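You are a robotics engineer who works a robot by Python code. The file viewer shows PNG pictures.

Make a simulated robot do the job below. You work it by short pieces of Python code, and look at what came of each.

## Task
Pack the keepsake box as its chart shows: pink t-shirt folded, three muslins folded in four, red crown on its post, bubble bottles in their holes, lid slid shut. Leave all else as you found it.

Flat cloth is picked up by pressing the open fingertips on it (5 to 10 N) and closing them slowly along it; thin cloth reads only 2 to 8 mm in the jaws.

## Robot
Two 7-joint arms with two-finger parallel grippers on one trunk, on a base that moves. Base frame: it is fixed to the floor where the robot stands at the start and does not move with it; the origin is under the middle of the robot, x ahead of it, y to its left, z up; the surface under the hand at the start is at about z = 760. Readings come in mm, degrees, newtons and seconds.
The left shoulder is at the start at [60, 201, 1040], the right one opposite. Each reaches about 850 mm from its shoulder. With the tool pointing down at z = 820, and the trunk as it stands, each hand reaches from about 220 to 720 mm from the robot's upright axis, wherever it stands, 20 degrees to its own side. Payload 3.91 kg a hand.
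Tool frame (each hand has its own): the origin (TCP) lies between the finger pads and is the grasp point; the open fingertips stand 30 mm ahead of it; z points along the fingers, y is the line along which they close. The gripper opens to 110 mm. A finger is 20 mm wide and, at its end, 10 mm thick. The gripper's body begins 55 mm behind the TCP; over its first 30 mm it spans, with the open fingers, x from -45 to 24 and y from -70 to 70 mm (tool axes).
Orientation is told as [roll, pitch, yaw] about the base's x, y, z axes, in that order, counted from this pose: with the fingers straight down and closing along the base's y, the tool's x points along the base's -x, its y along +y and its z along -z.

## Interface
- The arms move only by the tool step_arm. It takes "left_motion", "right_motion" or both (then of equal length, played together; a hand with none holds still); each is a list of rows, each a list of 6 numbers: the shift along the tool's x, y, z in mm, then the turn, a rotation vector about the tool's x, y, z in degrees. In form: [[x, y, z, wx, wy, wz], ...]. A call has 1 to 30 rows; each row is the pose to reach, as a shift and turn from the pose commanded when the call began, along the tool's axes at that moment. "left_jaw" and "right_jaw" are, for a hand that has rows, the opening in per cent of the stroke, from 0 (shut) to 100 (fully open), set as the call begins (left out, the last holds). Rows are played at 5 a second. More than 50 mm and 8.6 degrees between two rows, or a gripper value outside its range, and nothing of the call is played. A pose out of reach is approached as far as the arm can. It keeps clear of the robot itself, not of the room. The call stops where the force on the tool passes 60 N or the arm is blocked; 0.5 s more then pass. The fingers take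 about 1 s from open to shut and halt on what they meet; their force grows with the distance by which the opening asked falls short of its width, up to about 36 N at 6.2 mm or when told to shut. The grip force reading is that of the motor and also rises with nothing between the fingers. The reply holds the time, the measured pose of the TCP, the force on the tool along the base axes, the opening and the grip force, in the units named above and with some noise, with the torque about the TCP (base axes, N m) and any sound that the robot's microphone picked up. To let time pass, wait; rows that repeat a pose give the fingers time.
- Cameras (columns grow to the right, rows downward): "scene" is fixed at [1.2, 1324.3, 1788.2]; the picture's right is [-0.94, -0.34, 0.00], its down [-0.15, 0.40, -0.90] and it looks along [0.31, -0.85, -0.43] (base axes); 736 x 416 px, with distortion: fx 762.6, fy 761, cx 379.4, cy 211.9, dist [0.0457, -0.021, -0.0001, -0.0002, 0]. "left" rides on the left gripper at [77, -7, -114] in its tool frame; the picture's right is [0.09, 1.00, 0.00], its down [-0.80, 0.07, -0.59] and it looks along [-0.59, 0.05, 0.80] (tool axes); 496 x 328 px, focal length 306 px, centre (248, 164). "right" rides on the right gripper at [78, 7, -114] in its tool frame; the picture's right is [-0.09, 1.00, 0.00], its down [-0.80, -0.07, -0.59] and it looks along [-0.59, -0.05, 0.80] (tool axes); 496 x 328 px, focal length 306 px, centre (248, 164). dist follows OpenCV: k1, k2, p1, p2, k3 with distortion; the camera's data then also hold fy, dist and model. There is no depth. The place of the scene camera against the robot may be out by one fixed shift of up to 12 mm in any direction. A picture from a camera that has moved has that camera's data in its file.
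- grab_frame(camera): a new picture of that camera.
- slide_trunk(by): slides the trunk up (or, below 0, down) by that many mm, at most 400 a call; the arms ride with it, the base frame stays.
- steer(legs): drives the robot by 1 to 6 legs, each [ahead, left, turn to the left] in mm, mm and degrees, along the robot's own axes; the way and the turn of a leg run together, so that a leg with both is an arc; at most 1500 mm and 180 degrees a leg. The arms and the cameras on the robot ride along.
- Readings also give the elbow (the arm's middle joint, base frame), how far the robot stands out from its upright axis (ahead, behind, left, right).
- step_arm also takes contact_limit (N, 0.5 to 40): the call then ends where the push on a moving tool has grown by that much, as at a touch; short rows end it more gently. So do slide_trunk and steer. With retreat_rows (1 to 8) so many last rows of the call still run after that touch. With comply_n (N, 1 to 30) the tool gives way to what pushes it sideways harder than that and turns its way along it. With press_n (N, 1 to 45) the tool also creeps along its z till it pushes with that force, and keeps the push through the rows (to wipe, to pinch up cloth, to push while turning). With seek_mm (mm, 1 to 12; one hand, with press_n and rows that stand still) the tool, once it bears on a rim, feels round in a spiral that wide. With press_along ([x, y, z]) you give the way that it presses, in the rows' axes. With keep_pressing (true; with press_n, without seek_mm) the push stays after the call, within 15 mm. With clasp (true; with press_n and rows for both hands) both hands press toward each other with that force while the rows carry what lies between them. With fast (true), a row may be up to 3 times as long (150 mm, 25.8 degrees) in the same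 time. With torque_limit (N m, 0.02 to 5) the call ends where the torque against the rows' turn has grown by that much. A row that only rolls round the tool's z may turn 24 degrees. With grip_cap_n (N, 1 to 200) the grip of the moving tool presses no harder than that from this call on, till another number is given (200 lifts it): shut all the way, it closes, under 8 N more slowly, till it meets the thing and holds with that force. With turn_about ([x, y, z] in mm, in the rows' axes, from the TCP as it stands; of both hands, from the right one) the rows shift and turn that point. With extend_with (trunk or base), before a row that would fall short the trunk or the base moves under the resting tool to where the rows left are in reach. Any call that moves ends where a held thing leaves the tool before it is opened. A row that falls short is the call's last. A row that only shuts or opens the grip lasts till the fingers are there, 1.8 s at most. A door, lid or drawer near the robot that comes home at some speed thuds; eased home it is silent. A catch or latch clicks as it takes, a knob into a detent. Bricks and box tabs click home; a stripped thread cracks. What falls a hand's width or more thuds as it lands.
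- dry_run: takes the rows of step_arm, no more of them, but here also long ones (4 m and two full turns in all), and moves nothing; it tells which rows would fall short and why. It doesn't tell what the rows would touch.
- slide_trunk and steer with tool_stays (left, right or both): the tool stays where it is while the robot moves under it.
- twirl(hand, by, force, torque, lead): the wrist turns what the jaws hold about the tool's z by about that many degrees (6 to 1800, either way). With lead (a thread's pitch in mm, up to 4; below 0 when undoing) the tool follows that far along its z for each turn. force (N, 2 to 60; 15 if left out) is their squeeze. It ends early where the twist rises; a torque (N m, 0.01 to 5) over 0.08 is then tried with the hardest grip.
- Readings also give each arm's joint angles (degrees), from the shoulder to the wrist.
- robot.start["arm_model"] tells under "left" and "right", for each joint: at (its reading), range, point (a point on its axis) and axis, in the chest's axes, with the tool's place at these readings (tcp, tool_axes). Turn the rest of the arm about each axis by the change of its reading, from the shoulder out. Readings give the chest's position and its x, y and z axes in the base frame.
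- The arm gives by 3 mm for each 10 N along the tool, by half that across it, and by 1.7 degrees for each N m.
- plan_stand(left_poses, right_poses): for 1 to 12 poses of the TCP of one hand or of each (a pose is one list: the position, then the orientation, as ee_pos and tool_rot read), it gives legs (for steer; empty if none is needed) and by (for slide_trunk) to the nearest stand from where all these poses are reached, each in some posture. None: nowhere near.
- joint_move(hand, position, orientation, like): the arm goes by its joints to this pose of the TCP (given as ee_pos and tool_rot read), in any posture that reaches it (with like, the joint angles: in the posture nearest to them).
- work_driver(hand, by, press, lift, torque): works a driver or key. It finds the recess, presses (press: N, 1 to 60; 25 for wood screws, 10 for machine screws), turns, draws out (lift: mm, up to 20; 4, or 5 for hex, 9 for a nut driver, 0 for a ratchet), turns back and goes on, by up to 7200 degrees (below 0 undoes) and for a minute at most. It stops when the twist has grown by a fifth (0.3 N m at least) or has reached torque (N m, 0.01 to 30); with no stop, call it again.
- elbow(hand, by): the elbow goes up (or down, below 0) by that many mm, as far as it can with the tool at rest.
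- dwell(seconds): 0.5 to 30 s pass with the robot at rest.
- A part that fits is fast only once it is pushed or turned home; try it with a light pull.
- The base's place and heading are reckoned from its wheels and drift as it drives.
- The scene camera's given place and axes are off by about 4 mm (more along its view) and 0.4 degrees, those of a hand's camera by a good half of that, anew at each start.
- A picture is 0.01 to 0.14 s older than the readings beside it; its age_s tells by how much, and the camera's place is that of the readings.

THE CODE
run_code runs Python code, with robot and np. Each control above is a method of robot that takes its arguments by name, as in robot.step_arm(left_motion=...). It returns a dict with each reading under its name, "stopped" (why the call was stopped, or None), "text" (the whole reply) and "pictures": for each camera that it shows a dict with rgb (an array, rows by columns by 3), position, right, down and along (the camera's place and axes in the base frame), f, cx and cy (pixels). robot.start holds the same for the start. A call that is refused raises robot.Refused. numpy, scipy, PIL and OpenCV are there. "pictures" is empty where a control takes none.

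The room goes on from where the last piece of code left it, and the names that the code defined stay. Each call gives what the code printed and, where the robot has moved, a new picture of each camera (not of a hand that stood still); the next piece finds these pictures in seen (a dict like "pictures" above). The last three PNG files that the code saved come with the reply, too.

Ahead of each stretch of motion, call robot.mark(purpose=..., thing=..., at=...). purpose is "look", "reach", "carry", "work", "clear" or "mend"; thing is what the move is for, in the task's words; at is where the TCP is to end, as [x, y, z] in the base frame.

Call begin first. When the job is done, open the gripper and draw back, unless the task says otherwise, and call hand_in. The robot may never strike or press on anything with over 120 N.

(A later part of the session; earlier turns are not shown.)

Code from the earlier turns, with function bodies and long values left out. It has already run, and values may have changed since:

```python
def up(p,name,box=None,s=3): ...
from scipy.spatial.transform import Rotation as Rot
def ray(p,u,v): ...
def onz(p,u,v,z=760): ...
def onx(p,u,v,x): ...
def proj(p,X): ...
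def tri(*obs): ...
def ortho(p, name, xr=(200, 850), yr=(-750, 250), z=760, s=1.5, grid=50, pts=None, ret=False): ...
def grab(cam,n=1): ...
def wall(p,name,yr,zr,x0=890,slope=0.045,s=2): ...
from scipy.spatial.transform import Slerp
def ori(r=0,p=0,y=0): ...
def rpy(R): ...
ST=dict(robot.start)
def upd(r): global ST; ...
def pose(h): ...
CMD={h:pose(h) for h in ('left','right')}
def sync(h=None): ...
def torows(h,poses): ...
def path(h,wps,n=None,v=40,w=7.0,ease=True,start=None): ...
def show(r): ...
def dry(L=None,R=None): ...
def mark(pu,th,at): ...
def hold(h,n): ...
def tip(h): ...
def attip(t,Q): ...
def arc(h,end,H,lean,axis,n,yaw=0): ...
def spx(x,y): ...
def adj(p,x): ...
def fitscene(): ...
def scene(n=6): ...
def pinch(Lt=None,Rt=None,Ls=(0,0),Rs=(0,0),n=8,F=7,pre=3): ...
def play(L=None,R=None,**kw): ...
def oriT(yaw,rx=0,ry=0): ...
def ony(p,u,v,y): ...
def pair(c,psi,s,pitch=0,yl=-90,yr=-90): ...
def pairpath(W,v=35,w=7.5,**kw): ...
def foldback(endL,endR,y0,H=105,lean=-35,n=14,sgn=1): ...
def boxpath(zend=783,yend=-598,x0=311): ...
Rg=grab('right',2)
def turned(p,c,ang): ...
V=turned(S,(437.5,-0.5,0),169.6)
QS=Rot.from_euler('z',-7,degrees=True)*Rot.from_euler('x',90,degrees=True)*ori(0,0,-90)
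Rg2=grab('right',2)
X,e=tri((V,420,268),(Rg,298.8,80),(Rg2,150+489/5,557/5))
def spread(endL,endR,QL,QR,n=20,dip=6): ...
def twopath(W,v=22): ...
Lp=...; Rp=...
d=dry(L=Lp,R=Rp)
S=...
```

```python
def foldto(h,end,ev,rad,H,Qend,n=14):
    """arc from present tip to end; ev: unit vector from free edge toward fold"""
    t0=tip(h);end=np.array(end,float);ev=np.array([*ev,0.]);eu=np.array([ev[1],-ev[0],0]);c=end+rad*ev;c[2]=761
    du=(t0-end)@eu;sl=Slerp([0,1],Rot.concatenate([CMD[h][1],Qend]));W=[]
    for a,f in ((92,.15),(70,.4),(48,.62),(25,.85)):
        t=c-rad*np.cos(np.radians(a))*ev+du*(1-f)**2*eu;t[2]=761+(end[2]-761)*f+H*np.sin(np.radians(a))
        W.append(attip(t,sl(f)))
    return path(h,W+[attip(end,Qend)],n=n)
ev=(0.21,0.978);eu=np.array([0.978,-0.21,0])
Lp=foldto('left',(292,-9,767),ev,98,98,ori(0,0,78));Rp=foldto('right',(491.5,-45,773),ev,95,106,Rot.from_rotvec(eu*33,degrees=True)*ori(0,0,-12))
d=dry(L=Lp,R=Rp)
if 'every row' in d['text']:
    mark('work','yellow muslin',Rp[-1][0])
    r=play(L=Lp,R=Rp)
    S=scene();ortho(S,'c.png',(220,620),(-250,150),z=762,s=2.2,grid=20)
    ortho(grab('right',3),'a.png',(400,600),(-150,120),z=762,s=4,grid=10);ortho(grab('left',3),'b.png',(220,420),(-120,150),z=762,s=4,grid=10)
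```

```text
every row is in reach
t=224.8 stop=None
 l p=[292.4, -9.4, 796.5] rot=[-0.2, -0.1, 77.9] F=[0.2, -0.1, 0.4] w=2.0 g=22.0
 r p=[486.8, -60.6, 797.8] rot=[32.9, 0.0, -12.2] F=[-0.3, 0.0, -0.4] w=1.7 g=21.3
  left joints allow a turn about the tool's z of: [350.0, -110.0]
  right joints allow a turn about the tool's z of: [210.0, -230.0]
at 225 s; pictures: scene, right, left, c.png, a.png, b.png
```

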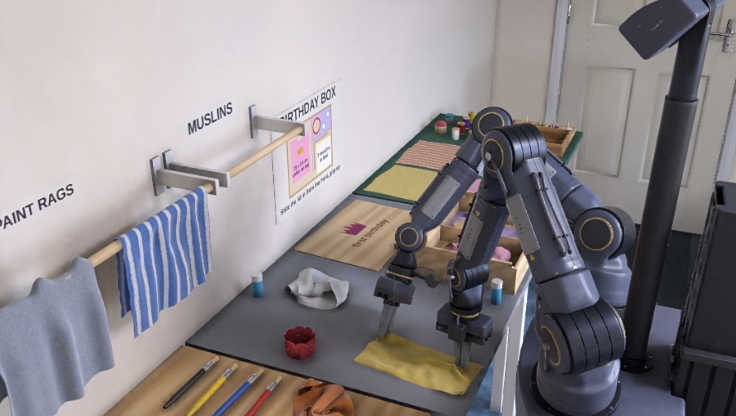

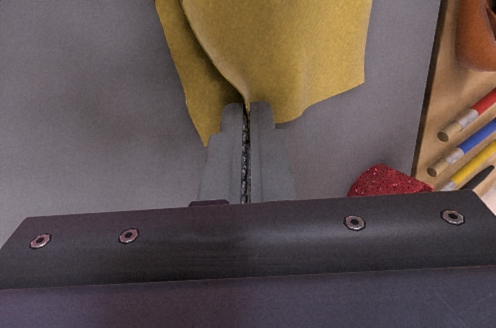

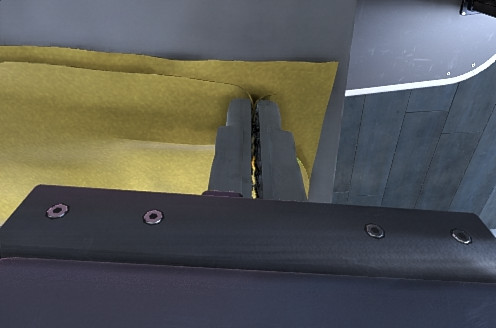

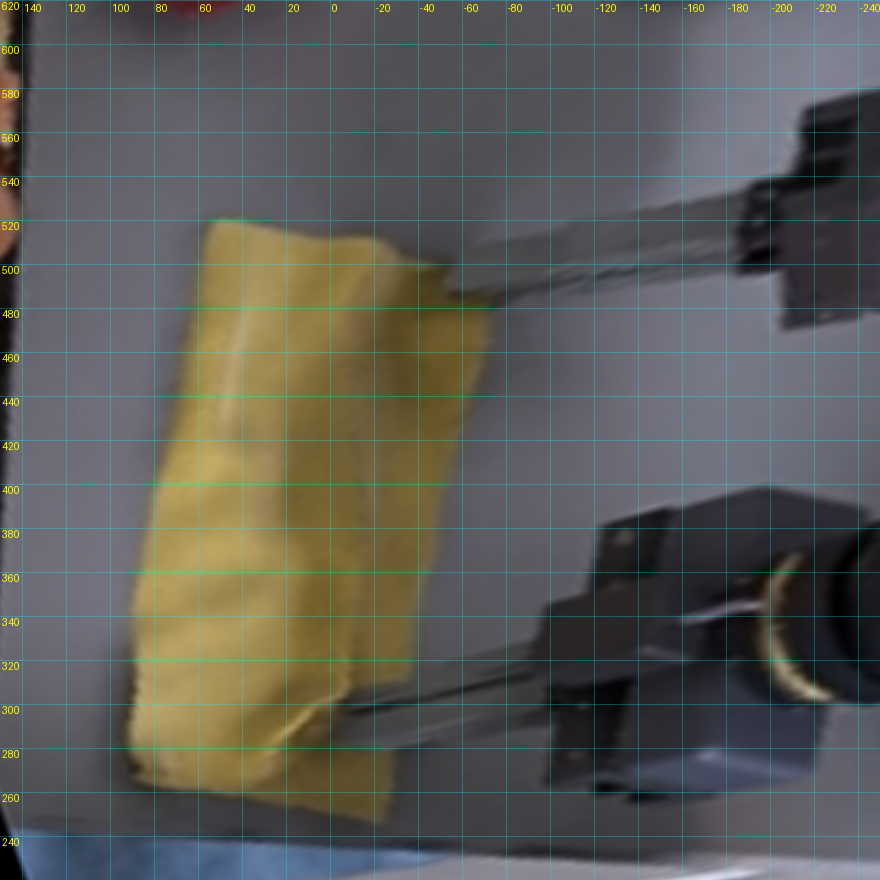

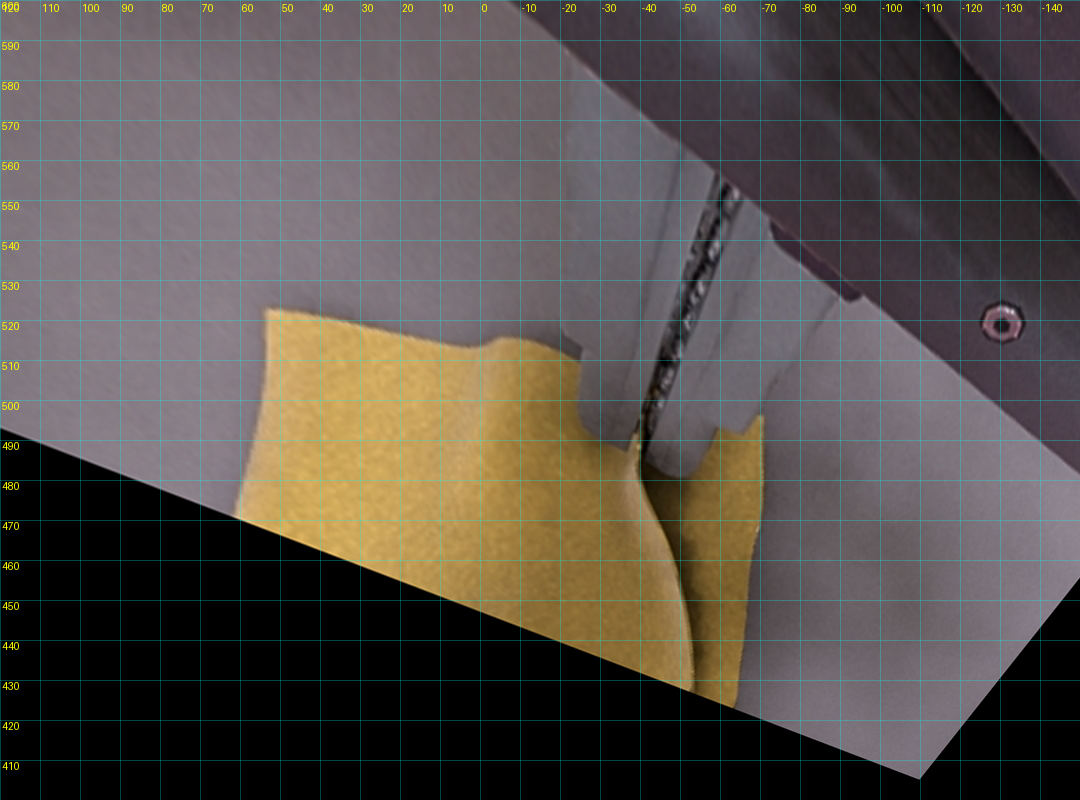

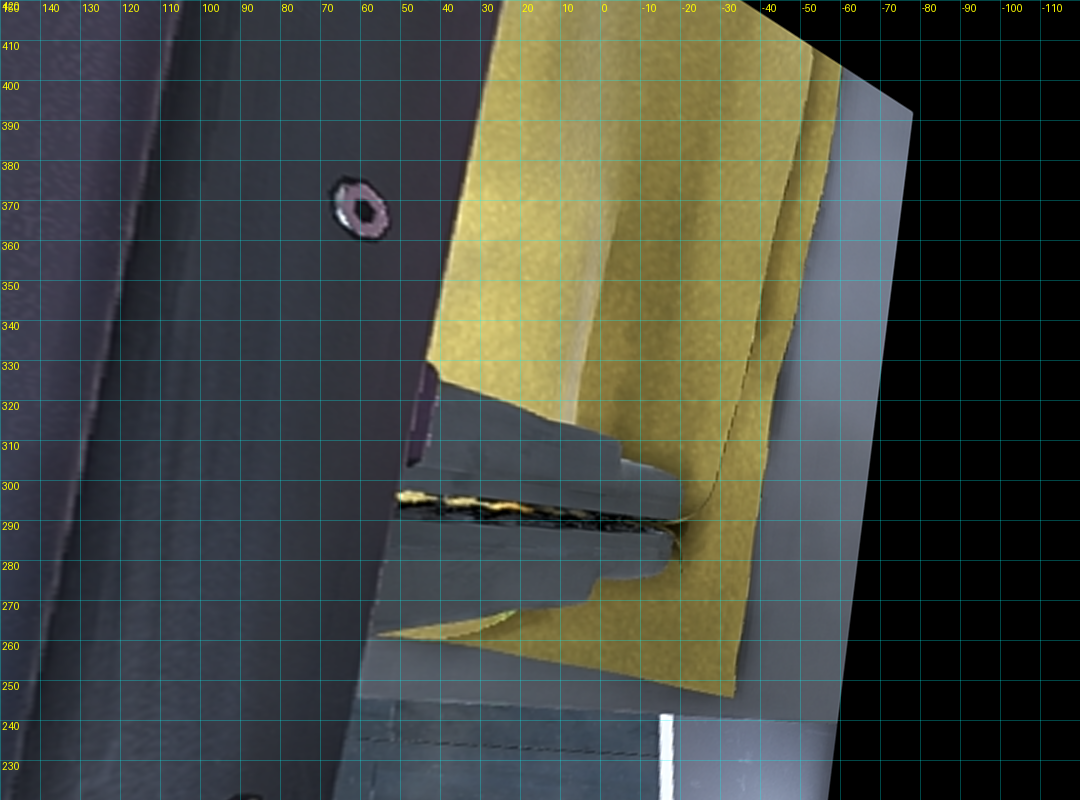

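```python
ev3=np.array([*ev,0.])
r=play(L=[attip(tip('left')-6*ev3+[0,0,-3],CMD['left'][1])],R=[attip(tip('right')-3*ev3,CMD['right'][1])],quiet=True)
mark('clear','yellow muslin',(290,100,900))
tl,tr=tip('left'),tip('right');QL,QR=CMD['left'][1],CMD['right'][1]
Lp=[attip(tl-7*eu,QL),attip(tl-14*eu,QL),attip(tl-14*eu,QL)];Rp=[attip(tr+[0,0,1],QR),attip(tr-3*ev3+[0,0,1],QR),attip(tr-12*ev3+[0,0,12],QR)]
r=play(L=Lp,R=Rp,lj=31,rj=14)
mark('reach','yellow muslin',(285,-50,880))
Lp=path('left',[attip(tl-14*eu+[0,0,40],QL),((300,90,910),oriT(10)),((300,105,890),oriT(-102,-5))],w=8.3)
Rp=path('right',[attip(tr-40*ev3+[0,0,60],QR),((470,-170,920),oriT(20,10)),((330,-170,920),oriT(60,6)),((283,-50,885),oriT(78,5))],n=len(Lp))
print(len(Lp));d=dry(L=Lp,R=Rp)
if 'every row' in d['text']:
    r=play(L=Lp,R=Rp,rj=31)
    S=scene();ortho(S,'c.png',(220,620),(-250,150),z=762,s=2.2,grid=20)
    ortho(grab('right',3),'a.png',(220,400),(-100,130),z=762,s=4,grid=10);ortho(grab('left',3),'b.png',(220,400),(-100,130),z=762,s=4,grid=10)
```

```text
t=227.1 stop=None
 l p=[275.9, -11.4, 793.0] rot=[-0.2, -0.4, 77.9] F=[-0.2, 0.1, -0.1] w=34.0 g=0.1
 r p=[484.0, -75.2, 809.4] rot=[32.9, 0.0, -12.2] F=[-0.4, 0.1, -0.4] w=15.6 g=0.1
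  left joints allow a turn about the tool's z of: [360.0, -110.0]
  right joints allow a turn about the tool's z of: [210.0, -230.0]
24
every row is in reach
t=232.4 stop=None
 l p=[299.4, 105.3, 889.0] rot=[0.9, -4.7, -102.4] F=[0.4, 0.1, -0.3] w=34.0 g=0.1
 r p=[282.6, -49.1, 885.2] rot=[1.3, -4.7, 77.8] F=[-0.1, 0.1, -0.3] w=33.7 g=0.0
  left joints allow a turn about the tool's z of: [150.0, -320.0]
  right joints allow a turn about the tool's z of: [280.0, -190.0]
at 232 s; pictures: scene, right, left, c.png, a.png, b.png
```

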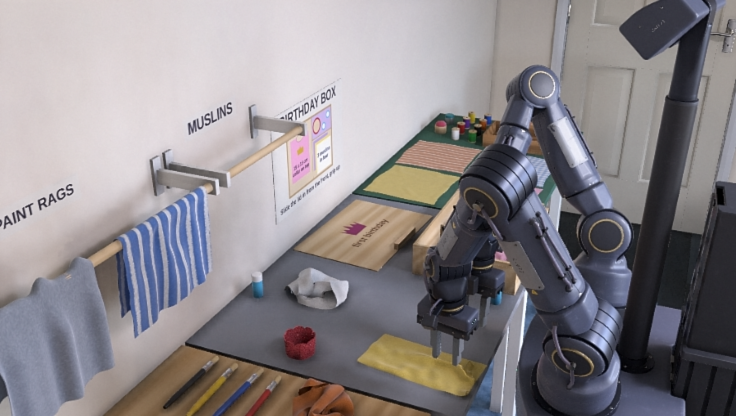

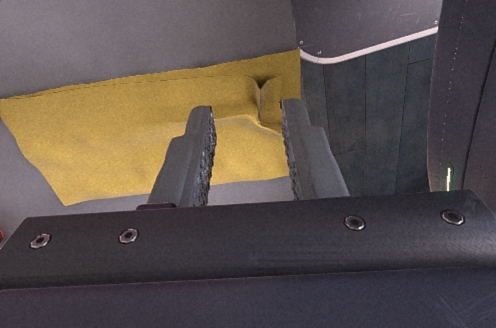

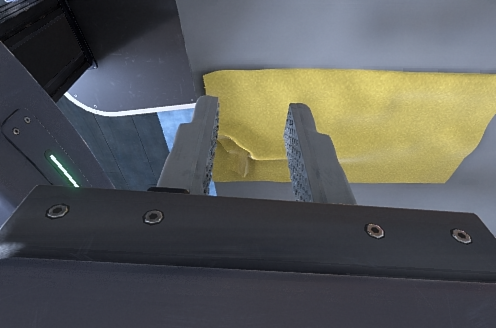

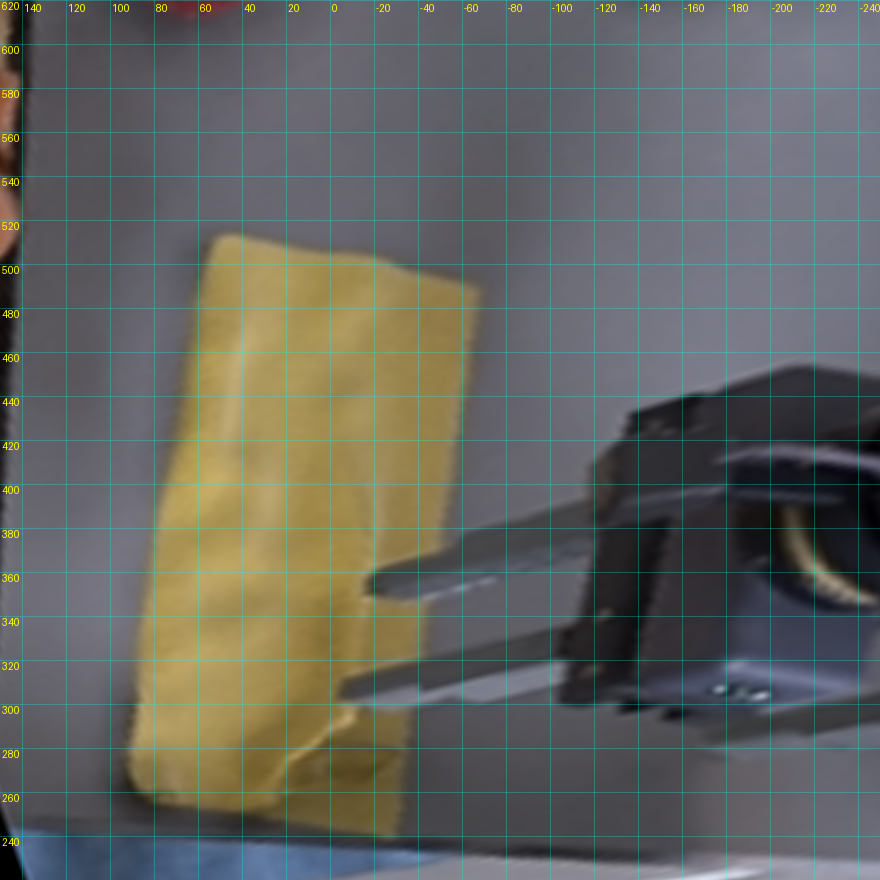

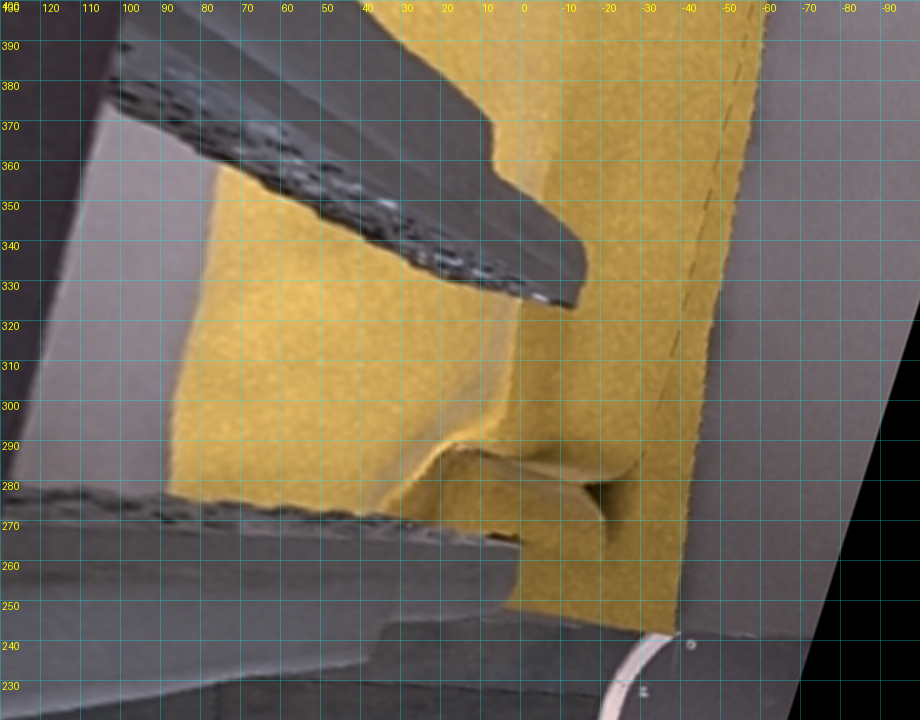

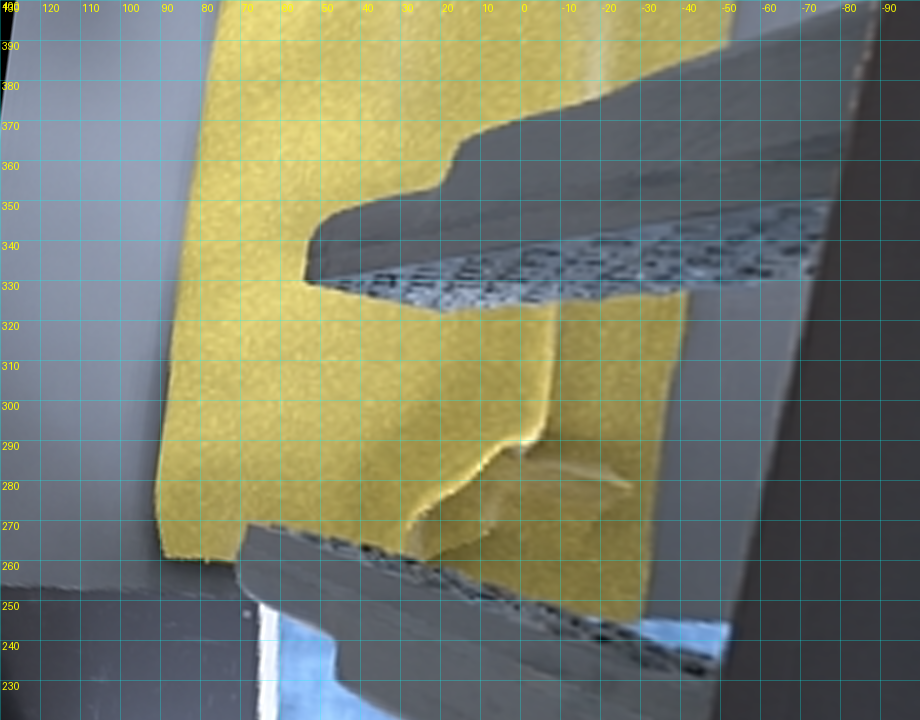

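```python
def oriU(az,yaw,rx=0,ry=0): return Rot.from_euler('z',az,degrees=True)*oriT(yaw,rx,ry)
QL=oriU(-11,-90,-4);QR=oriU(-11,90,4,-1.2)
Lp=path('left',[attip((283,73,800),QL),attip((282.5,72,767),QL)],v=30);Rp=path('right',[attip((277.5,-24,800),QR),attip((277.5,-22,767),QR)],v=30)
d=dry(L=Lp+[attip((370,60,860),oriU(-11,-90,-4,14)),attip((463,49,776),oriU(-11,-90,-4,28))],R=Rp+[attip((360,-30,860),oriU(-11,90,4,14)),attip((440,-40,776),oriU(-11,90,4,28))])
if 'every row' in d['text']:
    mark('reach','yellow muslin',Lp[-1][0])
    r=play(L=Lp,R=Rp,lj=30,rj=34.5)
    r=play(L=hold('left',4),R=hold('right',4),press_n=9)
    mark('work','yellow muslin',Lp[-1][0]+[12,-2,-5])
    r=play(L=path('left',[(CMD['left'][0]+12*eu,None)],n=11,ease=False),R=path('right',[(CMD['right'][0]+15*eu,None)],n=11,ease=False),lj=0,rj=0,press_n=9,grip_cap_n=7)
    up(grab('left',3),'a.png',(100,20,400,220),3);up(grab('right',3),'b.png',(100,20,400,220),3)
```

```text
every row is in reach
t=234.5 stop=None
 l p=[282.1, 74.1, 796.1] rot=[0.2, -3.8, -101.1] F=[0.1, 0.1, 0.3] w=34.0 g=0.0
 r p=[275.6, -24.0, 797.8] rot=[-0.8, -4.0, 78.9] F=[-0.1, 0.1, -0.3] w=37.7 g=0.0
  left joints allow a turn about the tool's z of: [150.0, -150.0]
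  right joints allow a turn about the tool's z of: [140.0, -160.0]
t=236.1 stop=None
 l p=[282.0, 73.6, 791.9] rot=[0.0, -3.5, -101.0] F=[0.3, -0.4, 1.7] w=33.3 g=0.0
 r p=[275.8, -23.0, 791.8] rot=[-0.6, -3.9, 78.9] F=[-1.3, -4.1, 26.5] w=37.7 g=0.1
  left_mean force: [0.12, 0.3, 6.88]
  right_mean force: [0.36, -1.11, 8.2]
  left joints allow a turn about the tool's z of: [150.0, -150.0]
  right joints allow a turn about the tool's z of: [140.0, -160.0]
t=239.1 stop=None
 l p=[293.8, 71.3, 791.7] rot=[-0.2, -3.6, -100.9] F=[-0.7, 0.6, 7.5] w=3.7 g=9.7
 r p=[290.0, -25.3, 791.9] rot=[-1.0, -4.0, 79.3] F=[-0.7, 1.7, 7.0] w=3.1 g=7.4
  left joints allow a turn about the tool's z of: [150.0, -150.0]
  right joints allow a turn about the tool's z of: [140.0, -160.0]
at 239 s; pictures: scene, right, left, a.png, b.png
```

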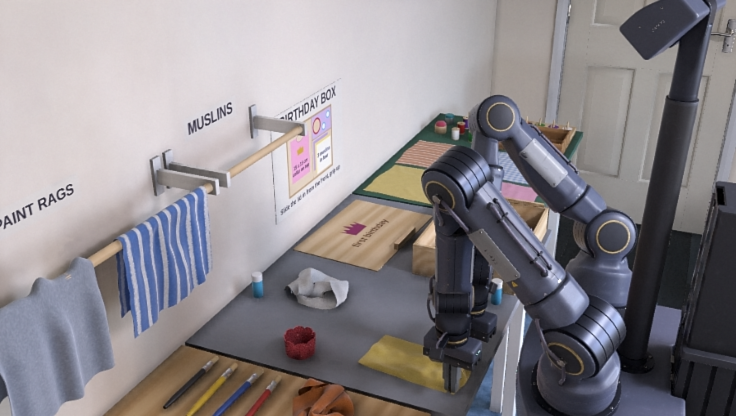

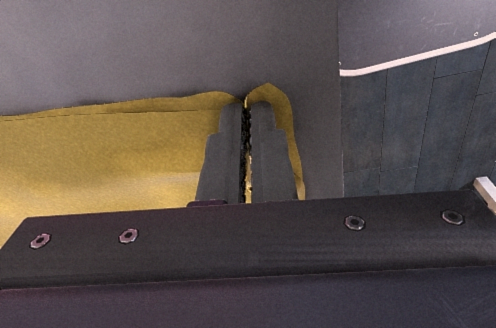

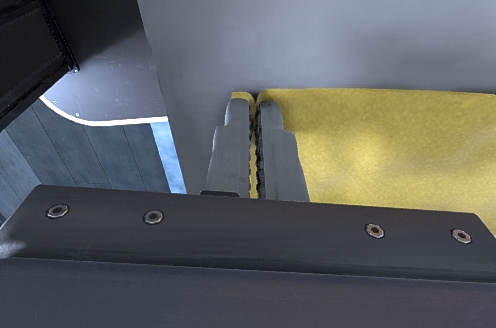

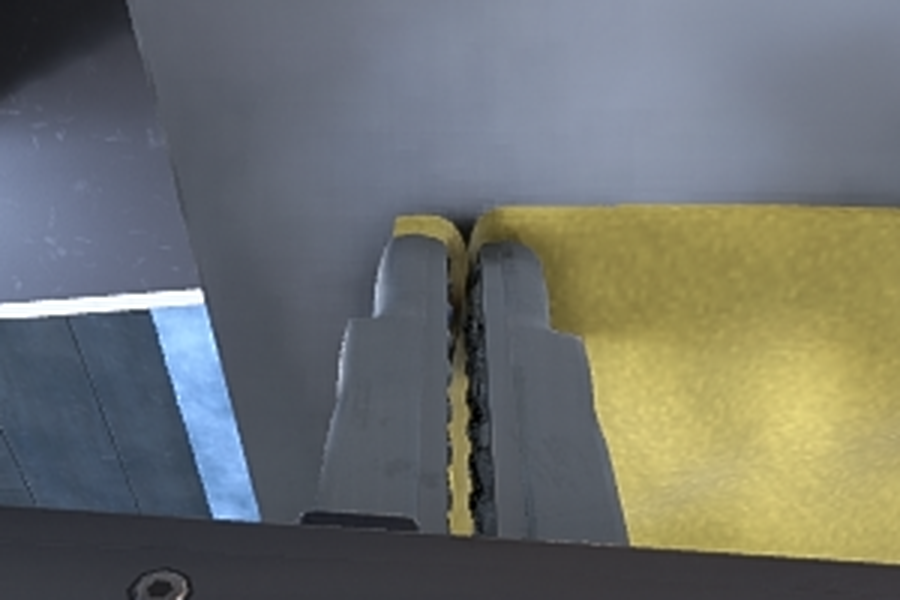

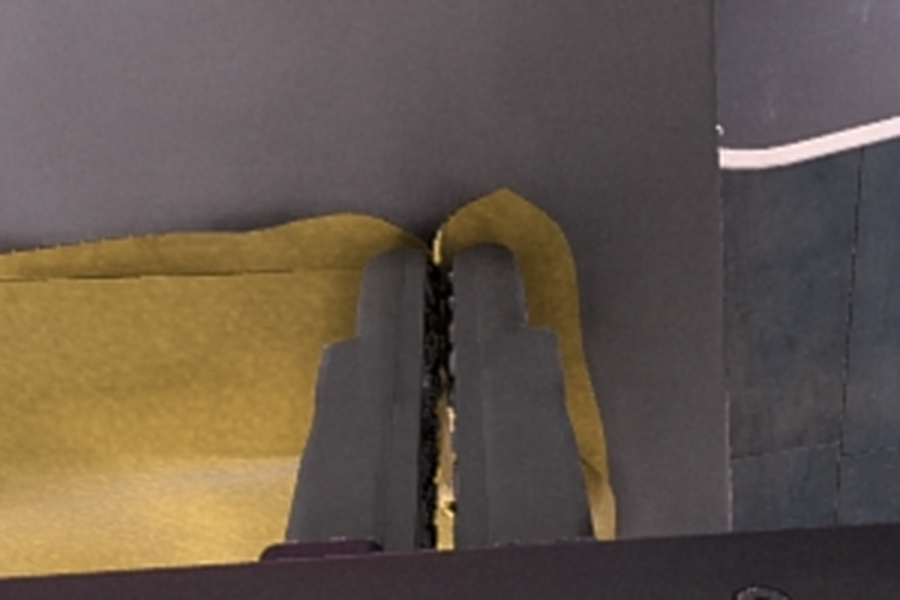

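```python
ay=[0.19,0.982,0]
Lp=arc('left',(462,47,776),76,28,ay,15);Rp=arc('right',(440,-42,776),68,28,ay,15)
d=dry(L=Lp,R=Rp)
if 'every row' in d['text']:
    mark('work','yellow muslin',Lp[-1][0])
    r=play(L=Lp,R=Rp,grip_cap_n=20)
    S=scene();up(S,'c.png',(335,310,475,400),8)
    Lg=grab('left',3);Rg=grab('right',3)
    ortho(Rg,'b.png',(330,550),(-120,120),z=763,s=3,grid=20);ortho(Lg,'a.png',(330,550),(-120,120),z=763,s=3,grid=20)
```

```text
every row is in reach
t=243.3 stop=None
 l p=[476.2, 45.3, 801.2] rot=[-28.0, -3.1, -99.6] F=[0.3, -0.7, 0.0] w=3.1 g=19.2
 r p=[453.0, -47.5, 799.4] rot=[27.1, -3.4, 77.2] F=[-0.3, 0.7, 1.1] w=2.4 g=21.9
  left joints allow a turn about the tool's z of: [120.0, -140.0]
  right joints allow a turn about the tool's z of: [150.0, -150.0]
at 243 s; pictures: scene, right, left, c.png, b.png, a.png
```

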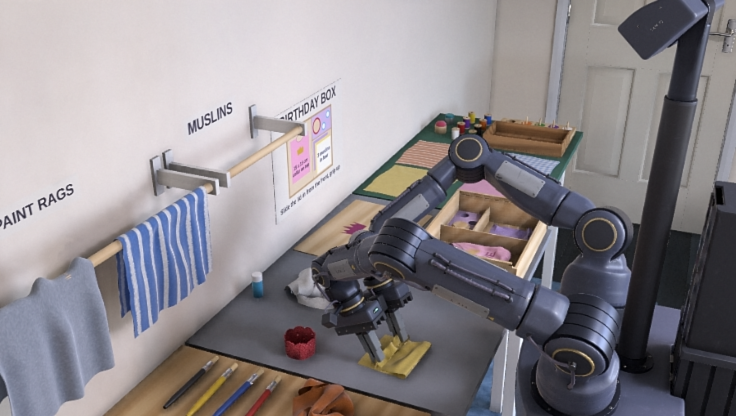

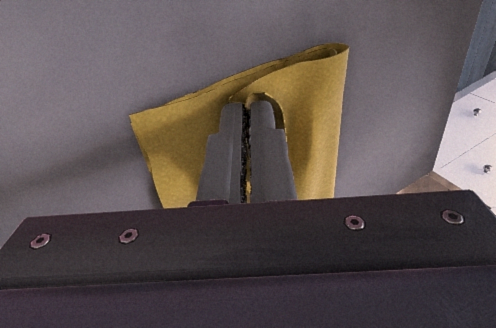

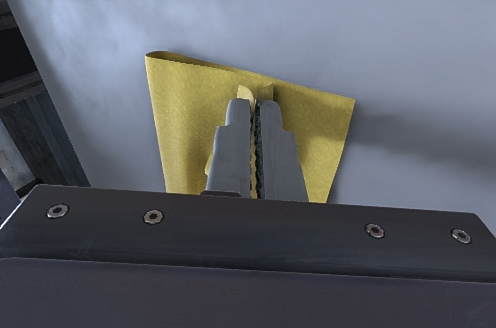

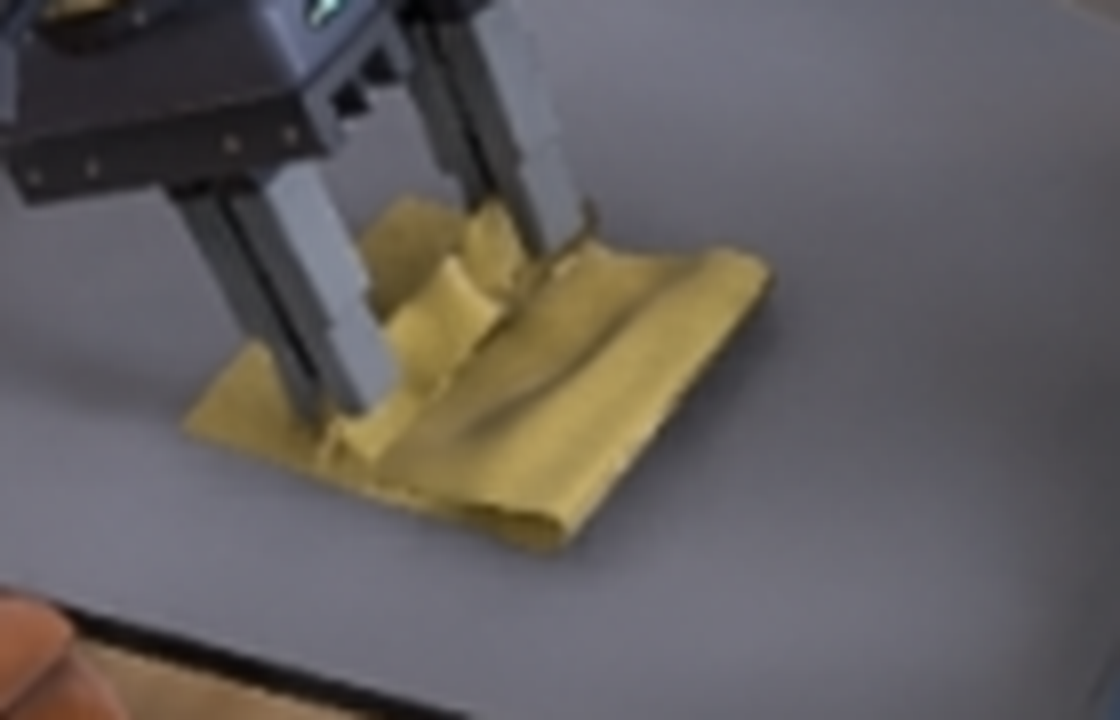

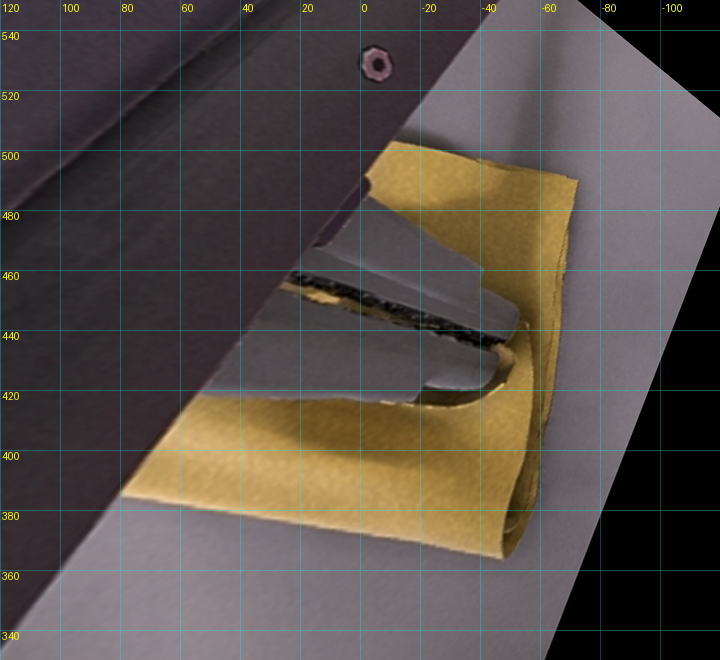

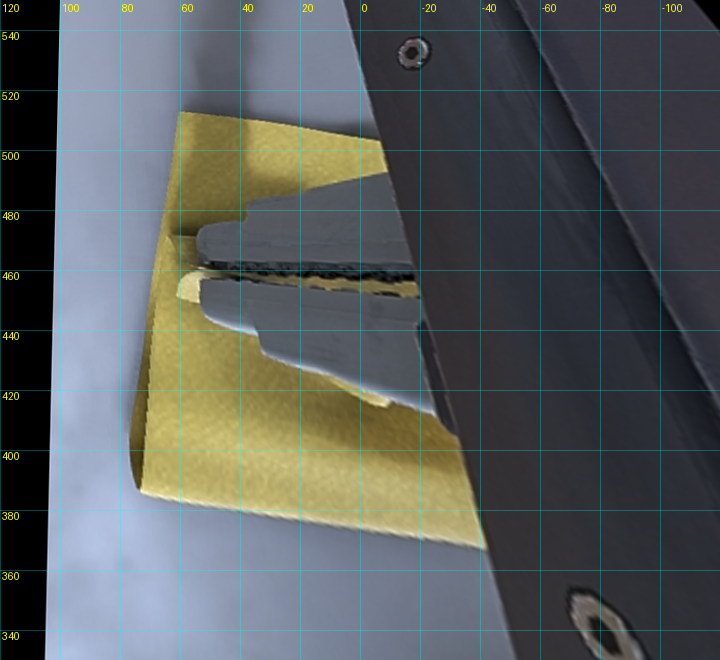

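```python
eu=np.array([0.984,-0.178,0])
tl,tr=tip('left'),tip('right')
mark('clear','yellow muslin',(385,10,850))
Lp=path('left',[attip(tl+8*eu+[0,0,-2],oriU(-11,-90,-4,18)),attip(tl+40*eu+[0,0,-4],oriU(-11,-90,-4,6))],n=5,ease=False)
Rp=path('right',[attip(tr+8*eu+[0,0,-2],oriU(-11,90,4,18)),attip(tr+44*eu+[0,0,-4],oriU(-11,90,4,6))],n=5,ease=False)
r=play(L=Lp,R=Rp,lj=17,rj=17,quiet=True)
QW=Rot.from_euler('x',-80,degrees=True)*ori(0,0,-90)
QR=oriU(-10,90,0,-6)
Lp=path('left',[((505,50,860),oriU(-8,-90,-10)),((480,190,940),oriU(-3,-90,-40)),((470,250,1000),QW)],w=8)
Rp=path('right',[((485,-55,860),oriU(-11,90,4)),((420,-30,880),oriU(-10,90,2,-3)),attip((386,10.5,815),QR)],n=len(Lp))
d=dry(L=Lp,R=Rp)
if 'every row' in d['text']:
    mark('reach','yellow muslin',Rp[-1][0])
    r=play(L=Lp,R=Rp,lj=22,rj=27)
    Rg=grab('right',3);ortho(Rg,'b.png',(340,540),(-90,110),z=772,s=4,grid=10);S=scene();up(S,'c.png',(335,310,475,400),8)
```

```text
every row is in reach
t=247.7 stop=None
 l p=[471.3, 251.1, 999.2] rot=[1.4, -80.3, -91.7] F=[-0.2, 0.5, 0.0] w=24.1 g=0.0
 r p=[384.2, 11.1, 844.6] rot=[-5.9, 0.1, 79.8] F=[-0.1, 0.0, -0.5] w=29.2 g=0.0
  left joints allow a turn about the tool's z of: [120.0, -310.0]
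  right joints allow a turn about the tool's z of: [270.0, -180.0]
at 248 s; pictures: scene, right, left, b.png, c.png
```

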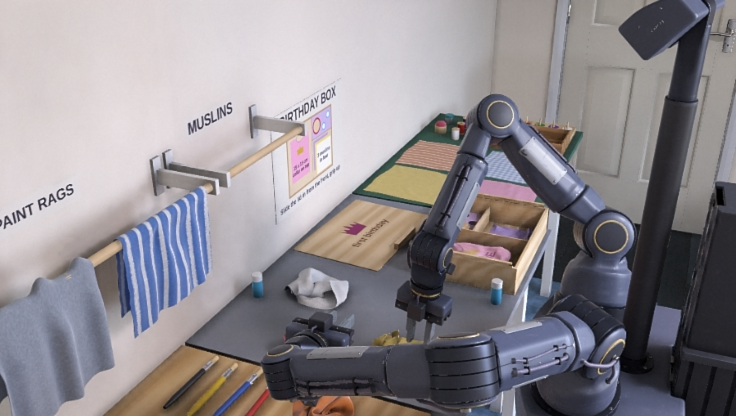

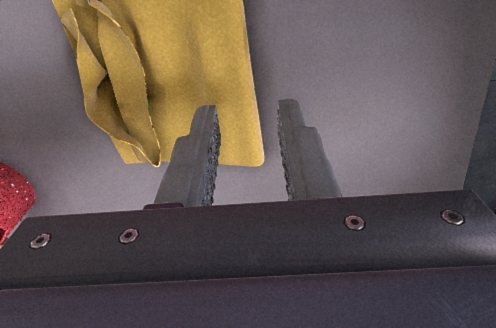

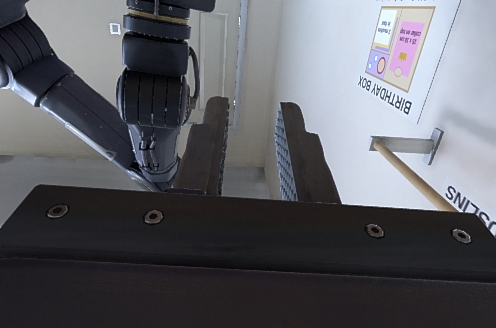

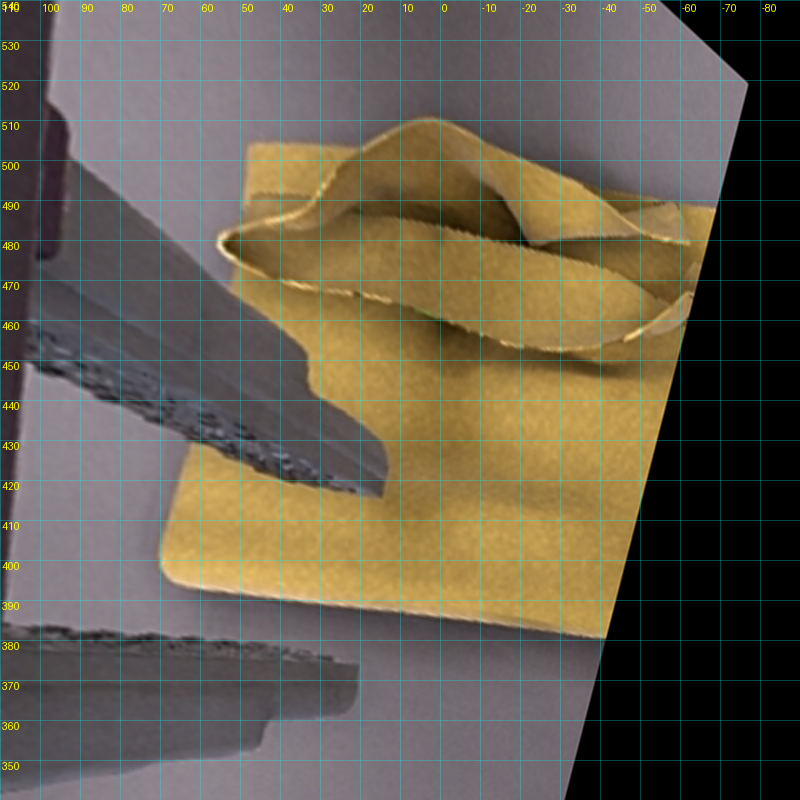

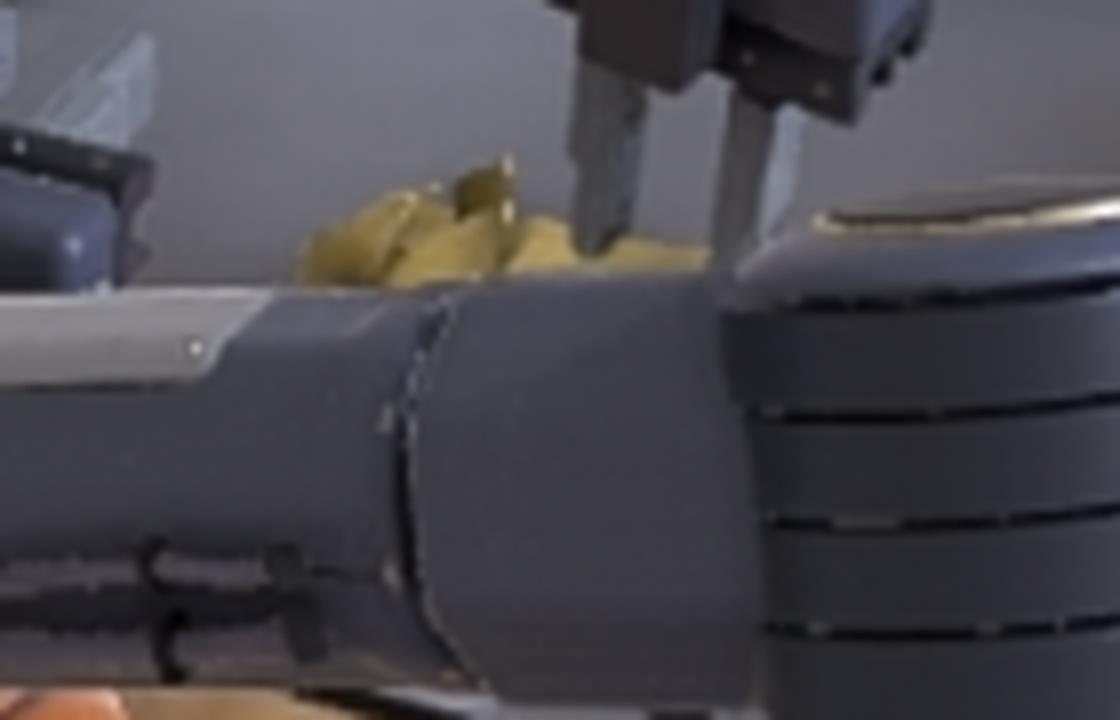

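```python
QR=oriU(-7.5,90,0,-6)
r=play(R=path('right',[attip((394.5,7,767),QR)],v=25),quiet=True)
r=play(R=hold('right',3),press_n=5)
r=play(R=path('right',[(CMD['right'][0]+[8,-1,0],None)],n=9,ease=False),rj=0,press_n=5,grip_cap_n=7)
up(grab('right',3),'a.png',(100,0,400,220),3)
if ST['right_grip_width']>1.5:
    mark('carry','yellow muslin',(440,-130,990))
    r=play(R=hold('right',1),rj=0,grip_cap_n=20)
    Rp=path('right',[attip((415,4,820),oriU(-7,90,0,-3)),attip((440,-5,890),oriT(82)),attip((440,-130,965),oriT(75))],v=25)
    r=play(R=Rp)
    up(grab('left',3),'b.png',(100,0,400,220),3);S=scene();up(S,'c.png',(350,210,480,350),7)
```

```text
t=250.3 stop=None
 l p=[471.2, 251.0, 998.8] rot=[1.2, -80.2, -91.6] F=[0.1, 0.6, 0.1] w=24.1 g=0.1
 r p=[392.7, 7.3, 792.5] rot=[-6.0, 0.1, 82.1] F=[0.6, 0.2, 2.3] w=29.2 g=0.0
  left_mean force: [-0.01, 0.62, 0.04]
  right_mean force: [0.04, 0.1, 0.45]
  right joints allow a turn about the tool's z of: [270.0, -180.0]
t=254.3 stop=None
 l p=[471.2, 251.0, 998.9] rot=[1.2, -80.2, -91.6] F=[-0.1, 0.7, -0.2] w=24.1 g=0.0
 r p=[400.6, 6.8, 792.5] rot=[-6.0, 0.1, 82.2] F=[-1.1, 0.0, 2.9] w=9.2 g=4.9
  right joints allow a turn about the tool's z of: [270.0, -180.0]
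t=255.4 stop=None
 l p=[471.2, 251.0, 998.8] rot=[1.2, -80.2, -91.6] F=[0.1, 0.7, 0.0] w=24.1 g=0.2
 r p=[400.8, 6.4, 792.6] rot=[-6.3, 0.1, 82.3] F=[-0.8, 0.8, 5.6] w=5.4 g=16.5
  left_mean force: [0.01, 0.63, 0.06]
  right_mean force: [-0.91, -0.02, 4.42]
  right joints allow a turn about the tool's z of: [270.0, -180.0]
t=258.5 stop=None
 l p=[471.2, 250.8, 998.9] rot=[1.2, -80.2, -91.5] F=[-0.1, 0.6, 0.1] w=24.1 g=0.0
 r p=[439.7, -131.2, 993.6] rot=[0.0, 0.1, 75.0] F=[-0.2, -0.1, -0.5] w=3.1 g=17.9
  right joints allow a turn about the tool's z of: [290.0, -160.0]
at 259 s; pictures: scene, right, a.png, b.png, c.png
```

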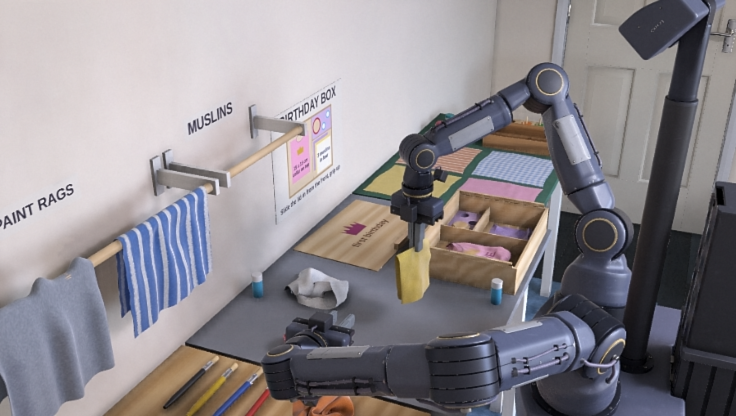

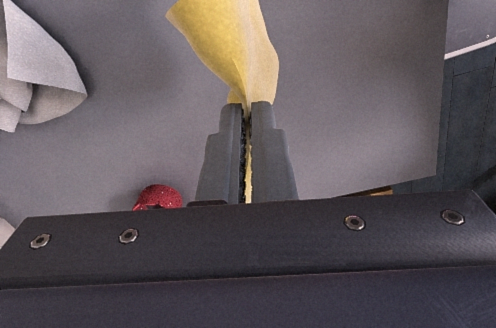

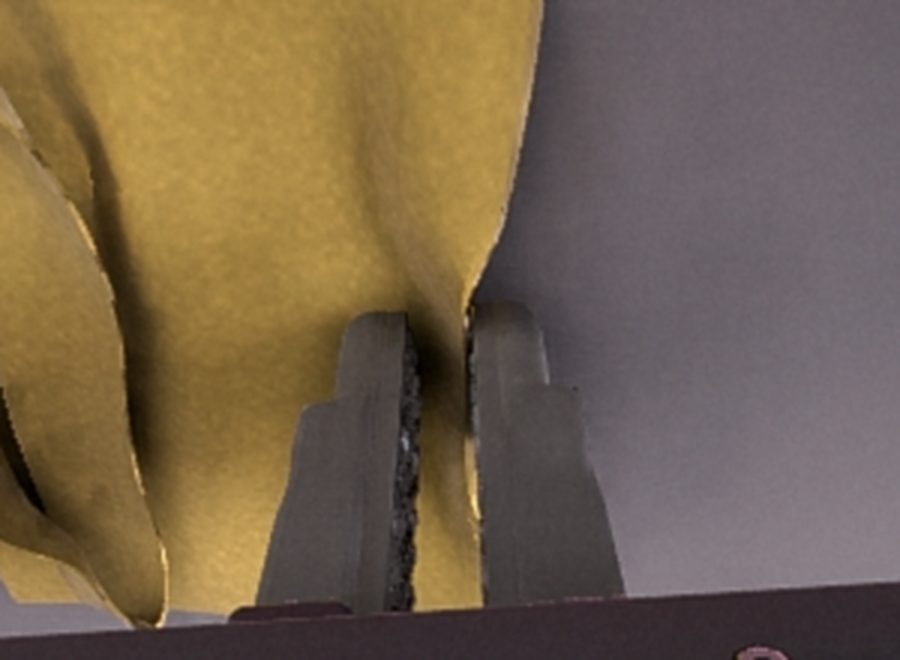

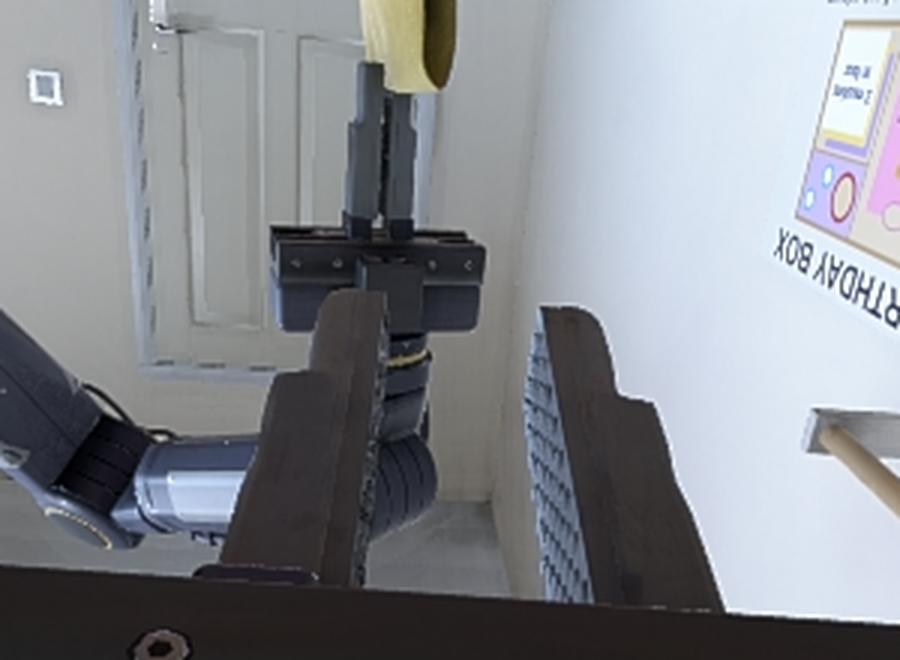

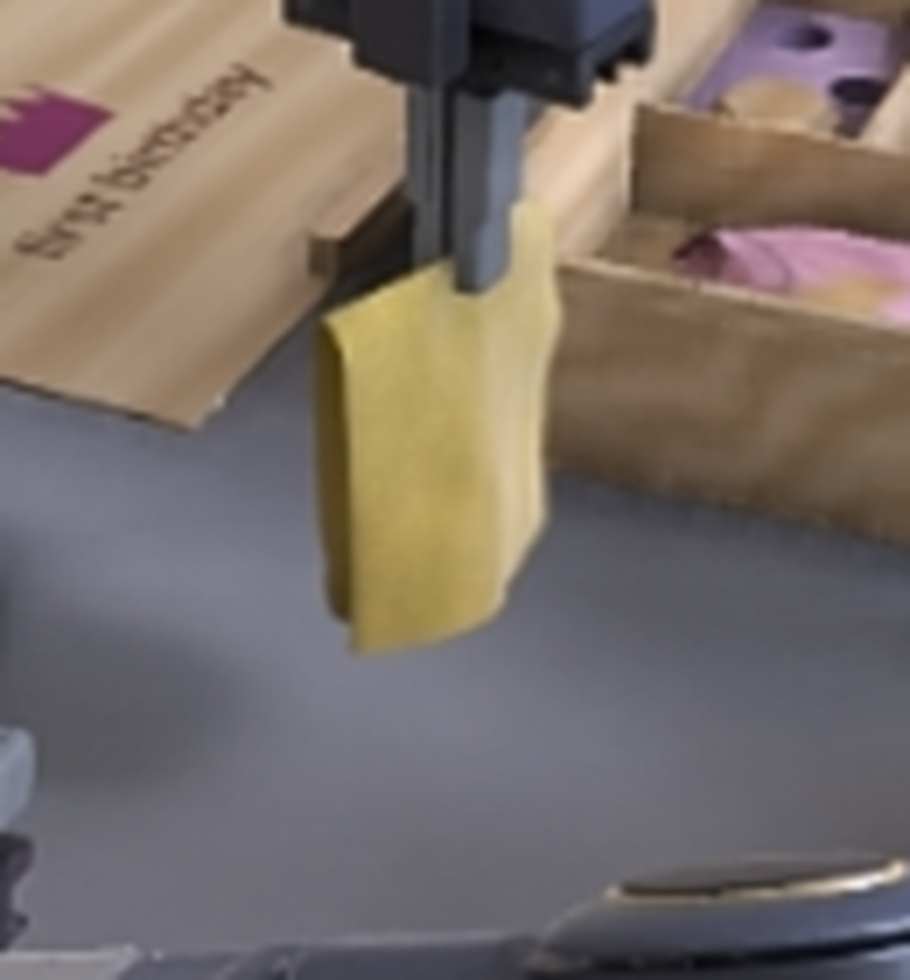

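```python
def boxpath(zend,x0=313,yend=-587):
    Y=-2.6;X=lambda y:x0+0.045*(y+640)
    A=path('right',[attip((370,-400,1000),oriT(35,-4)),attip((X(-768),-768,990),oriT(Y,-18))],v=42,w=8)
    B=path('right',[attip((X(-770),-770,928),oriT(Y,-18)),attip((X(-715),-715,886),oriT(Y,-20)),attip((X(-652),-652,840),oriT(Y,-22)),attip((X(yend-24),yend-24,zend+18),oriT(Y,-22)),attip((X(yend),yend,zend),oriT(Y,-12))],v=20,start=A[-1])
    return A,B
A,B=boxpath(790)
mark('carry','yellow muslin',B[-1][0])
r=play(R=A,quiet=True);r=play(R=B)
Rg=grab('right',3);up(Rg,'a.png',(0,0,496,220),3)
```

```text
t=267.2 stop=None
 l p=[471.2, 249.9, 999.1] rot=[1.2, -80.2, -91.6] F=[-0.2, 0.3, 0.2] w=24.1 g=0.2
 r p=[314.9, -581.1, 820.0] rot=[-12.3, -0.5, -2.4] F=[-0.3, -0.1, -0.4] w=3.1 g=17.8
  right joints allow a turn about the tool's z of: [270.0, -170.0]
at 267 s; pictures: scene, right, a.png
```

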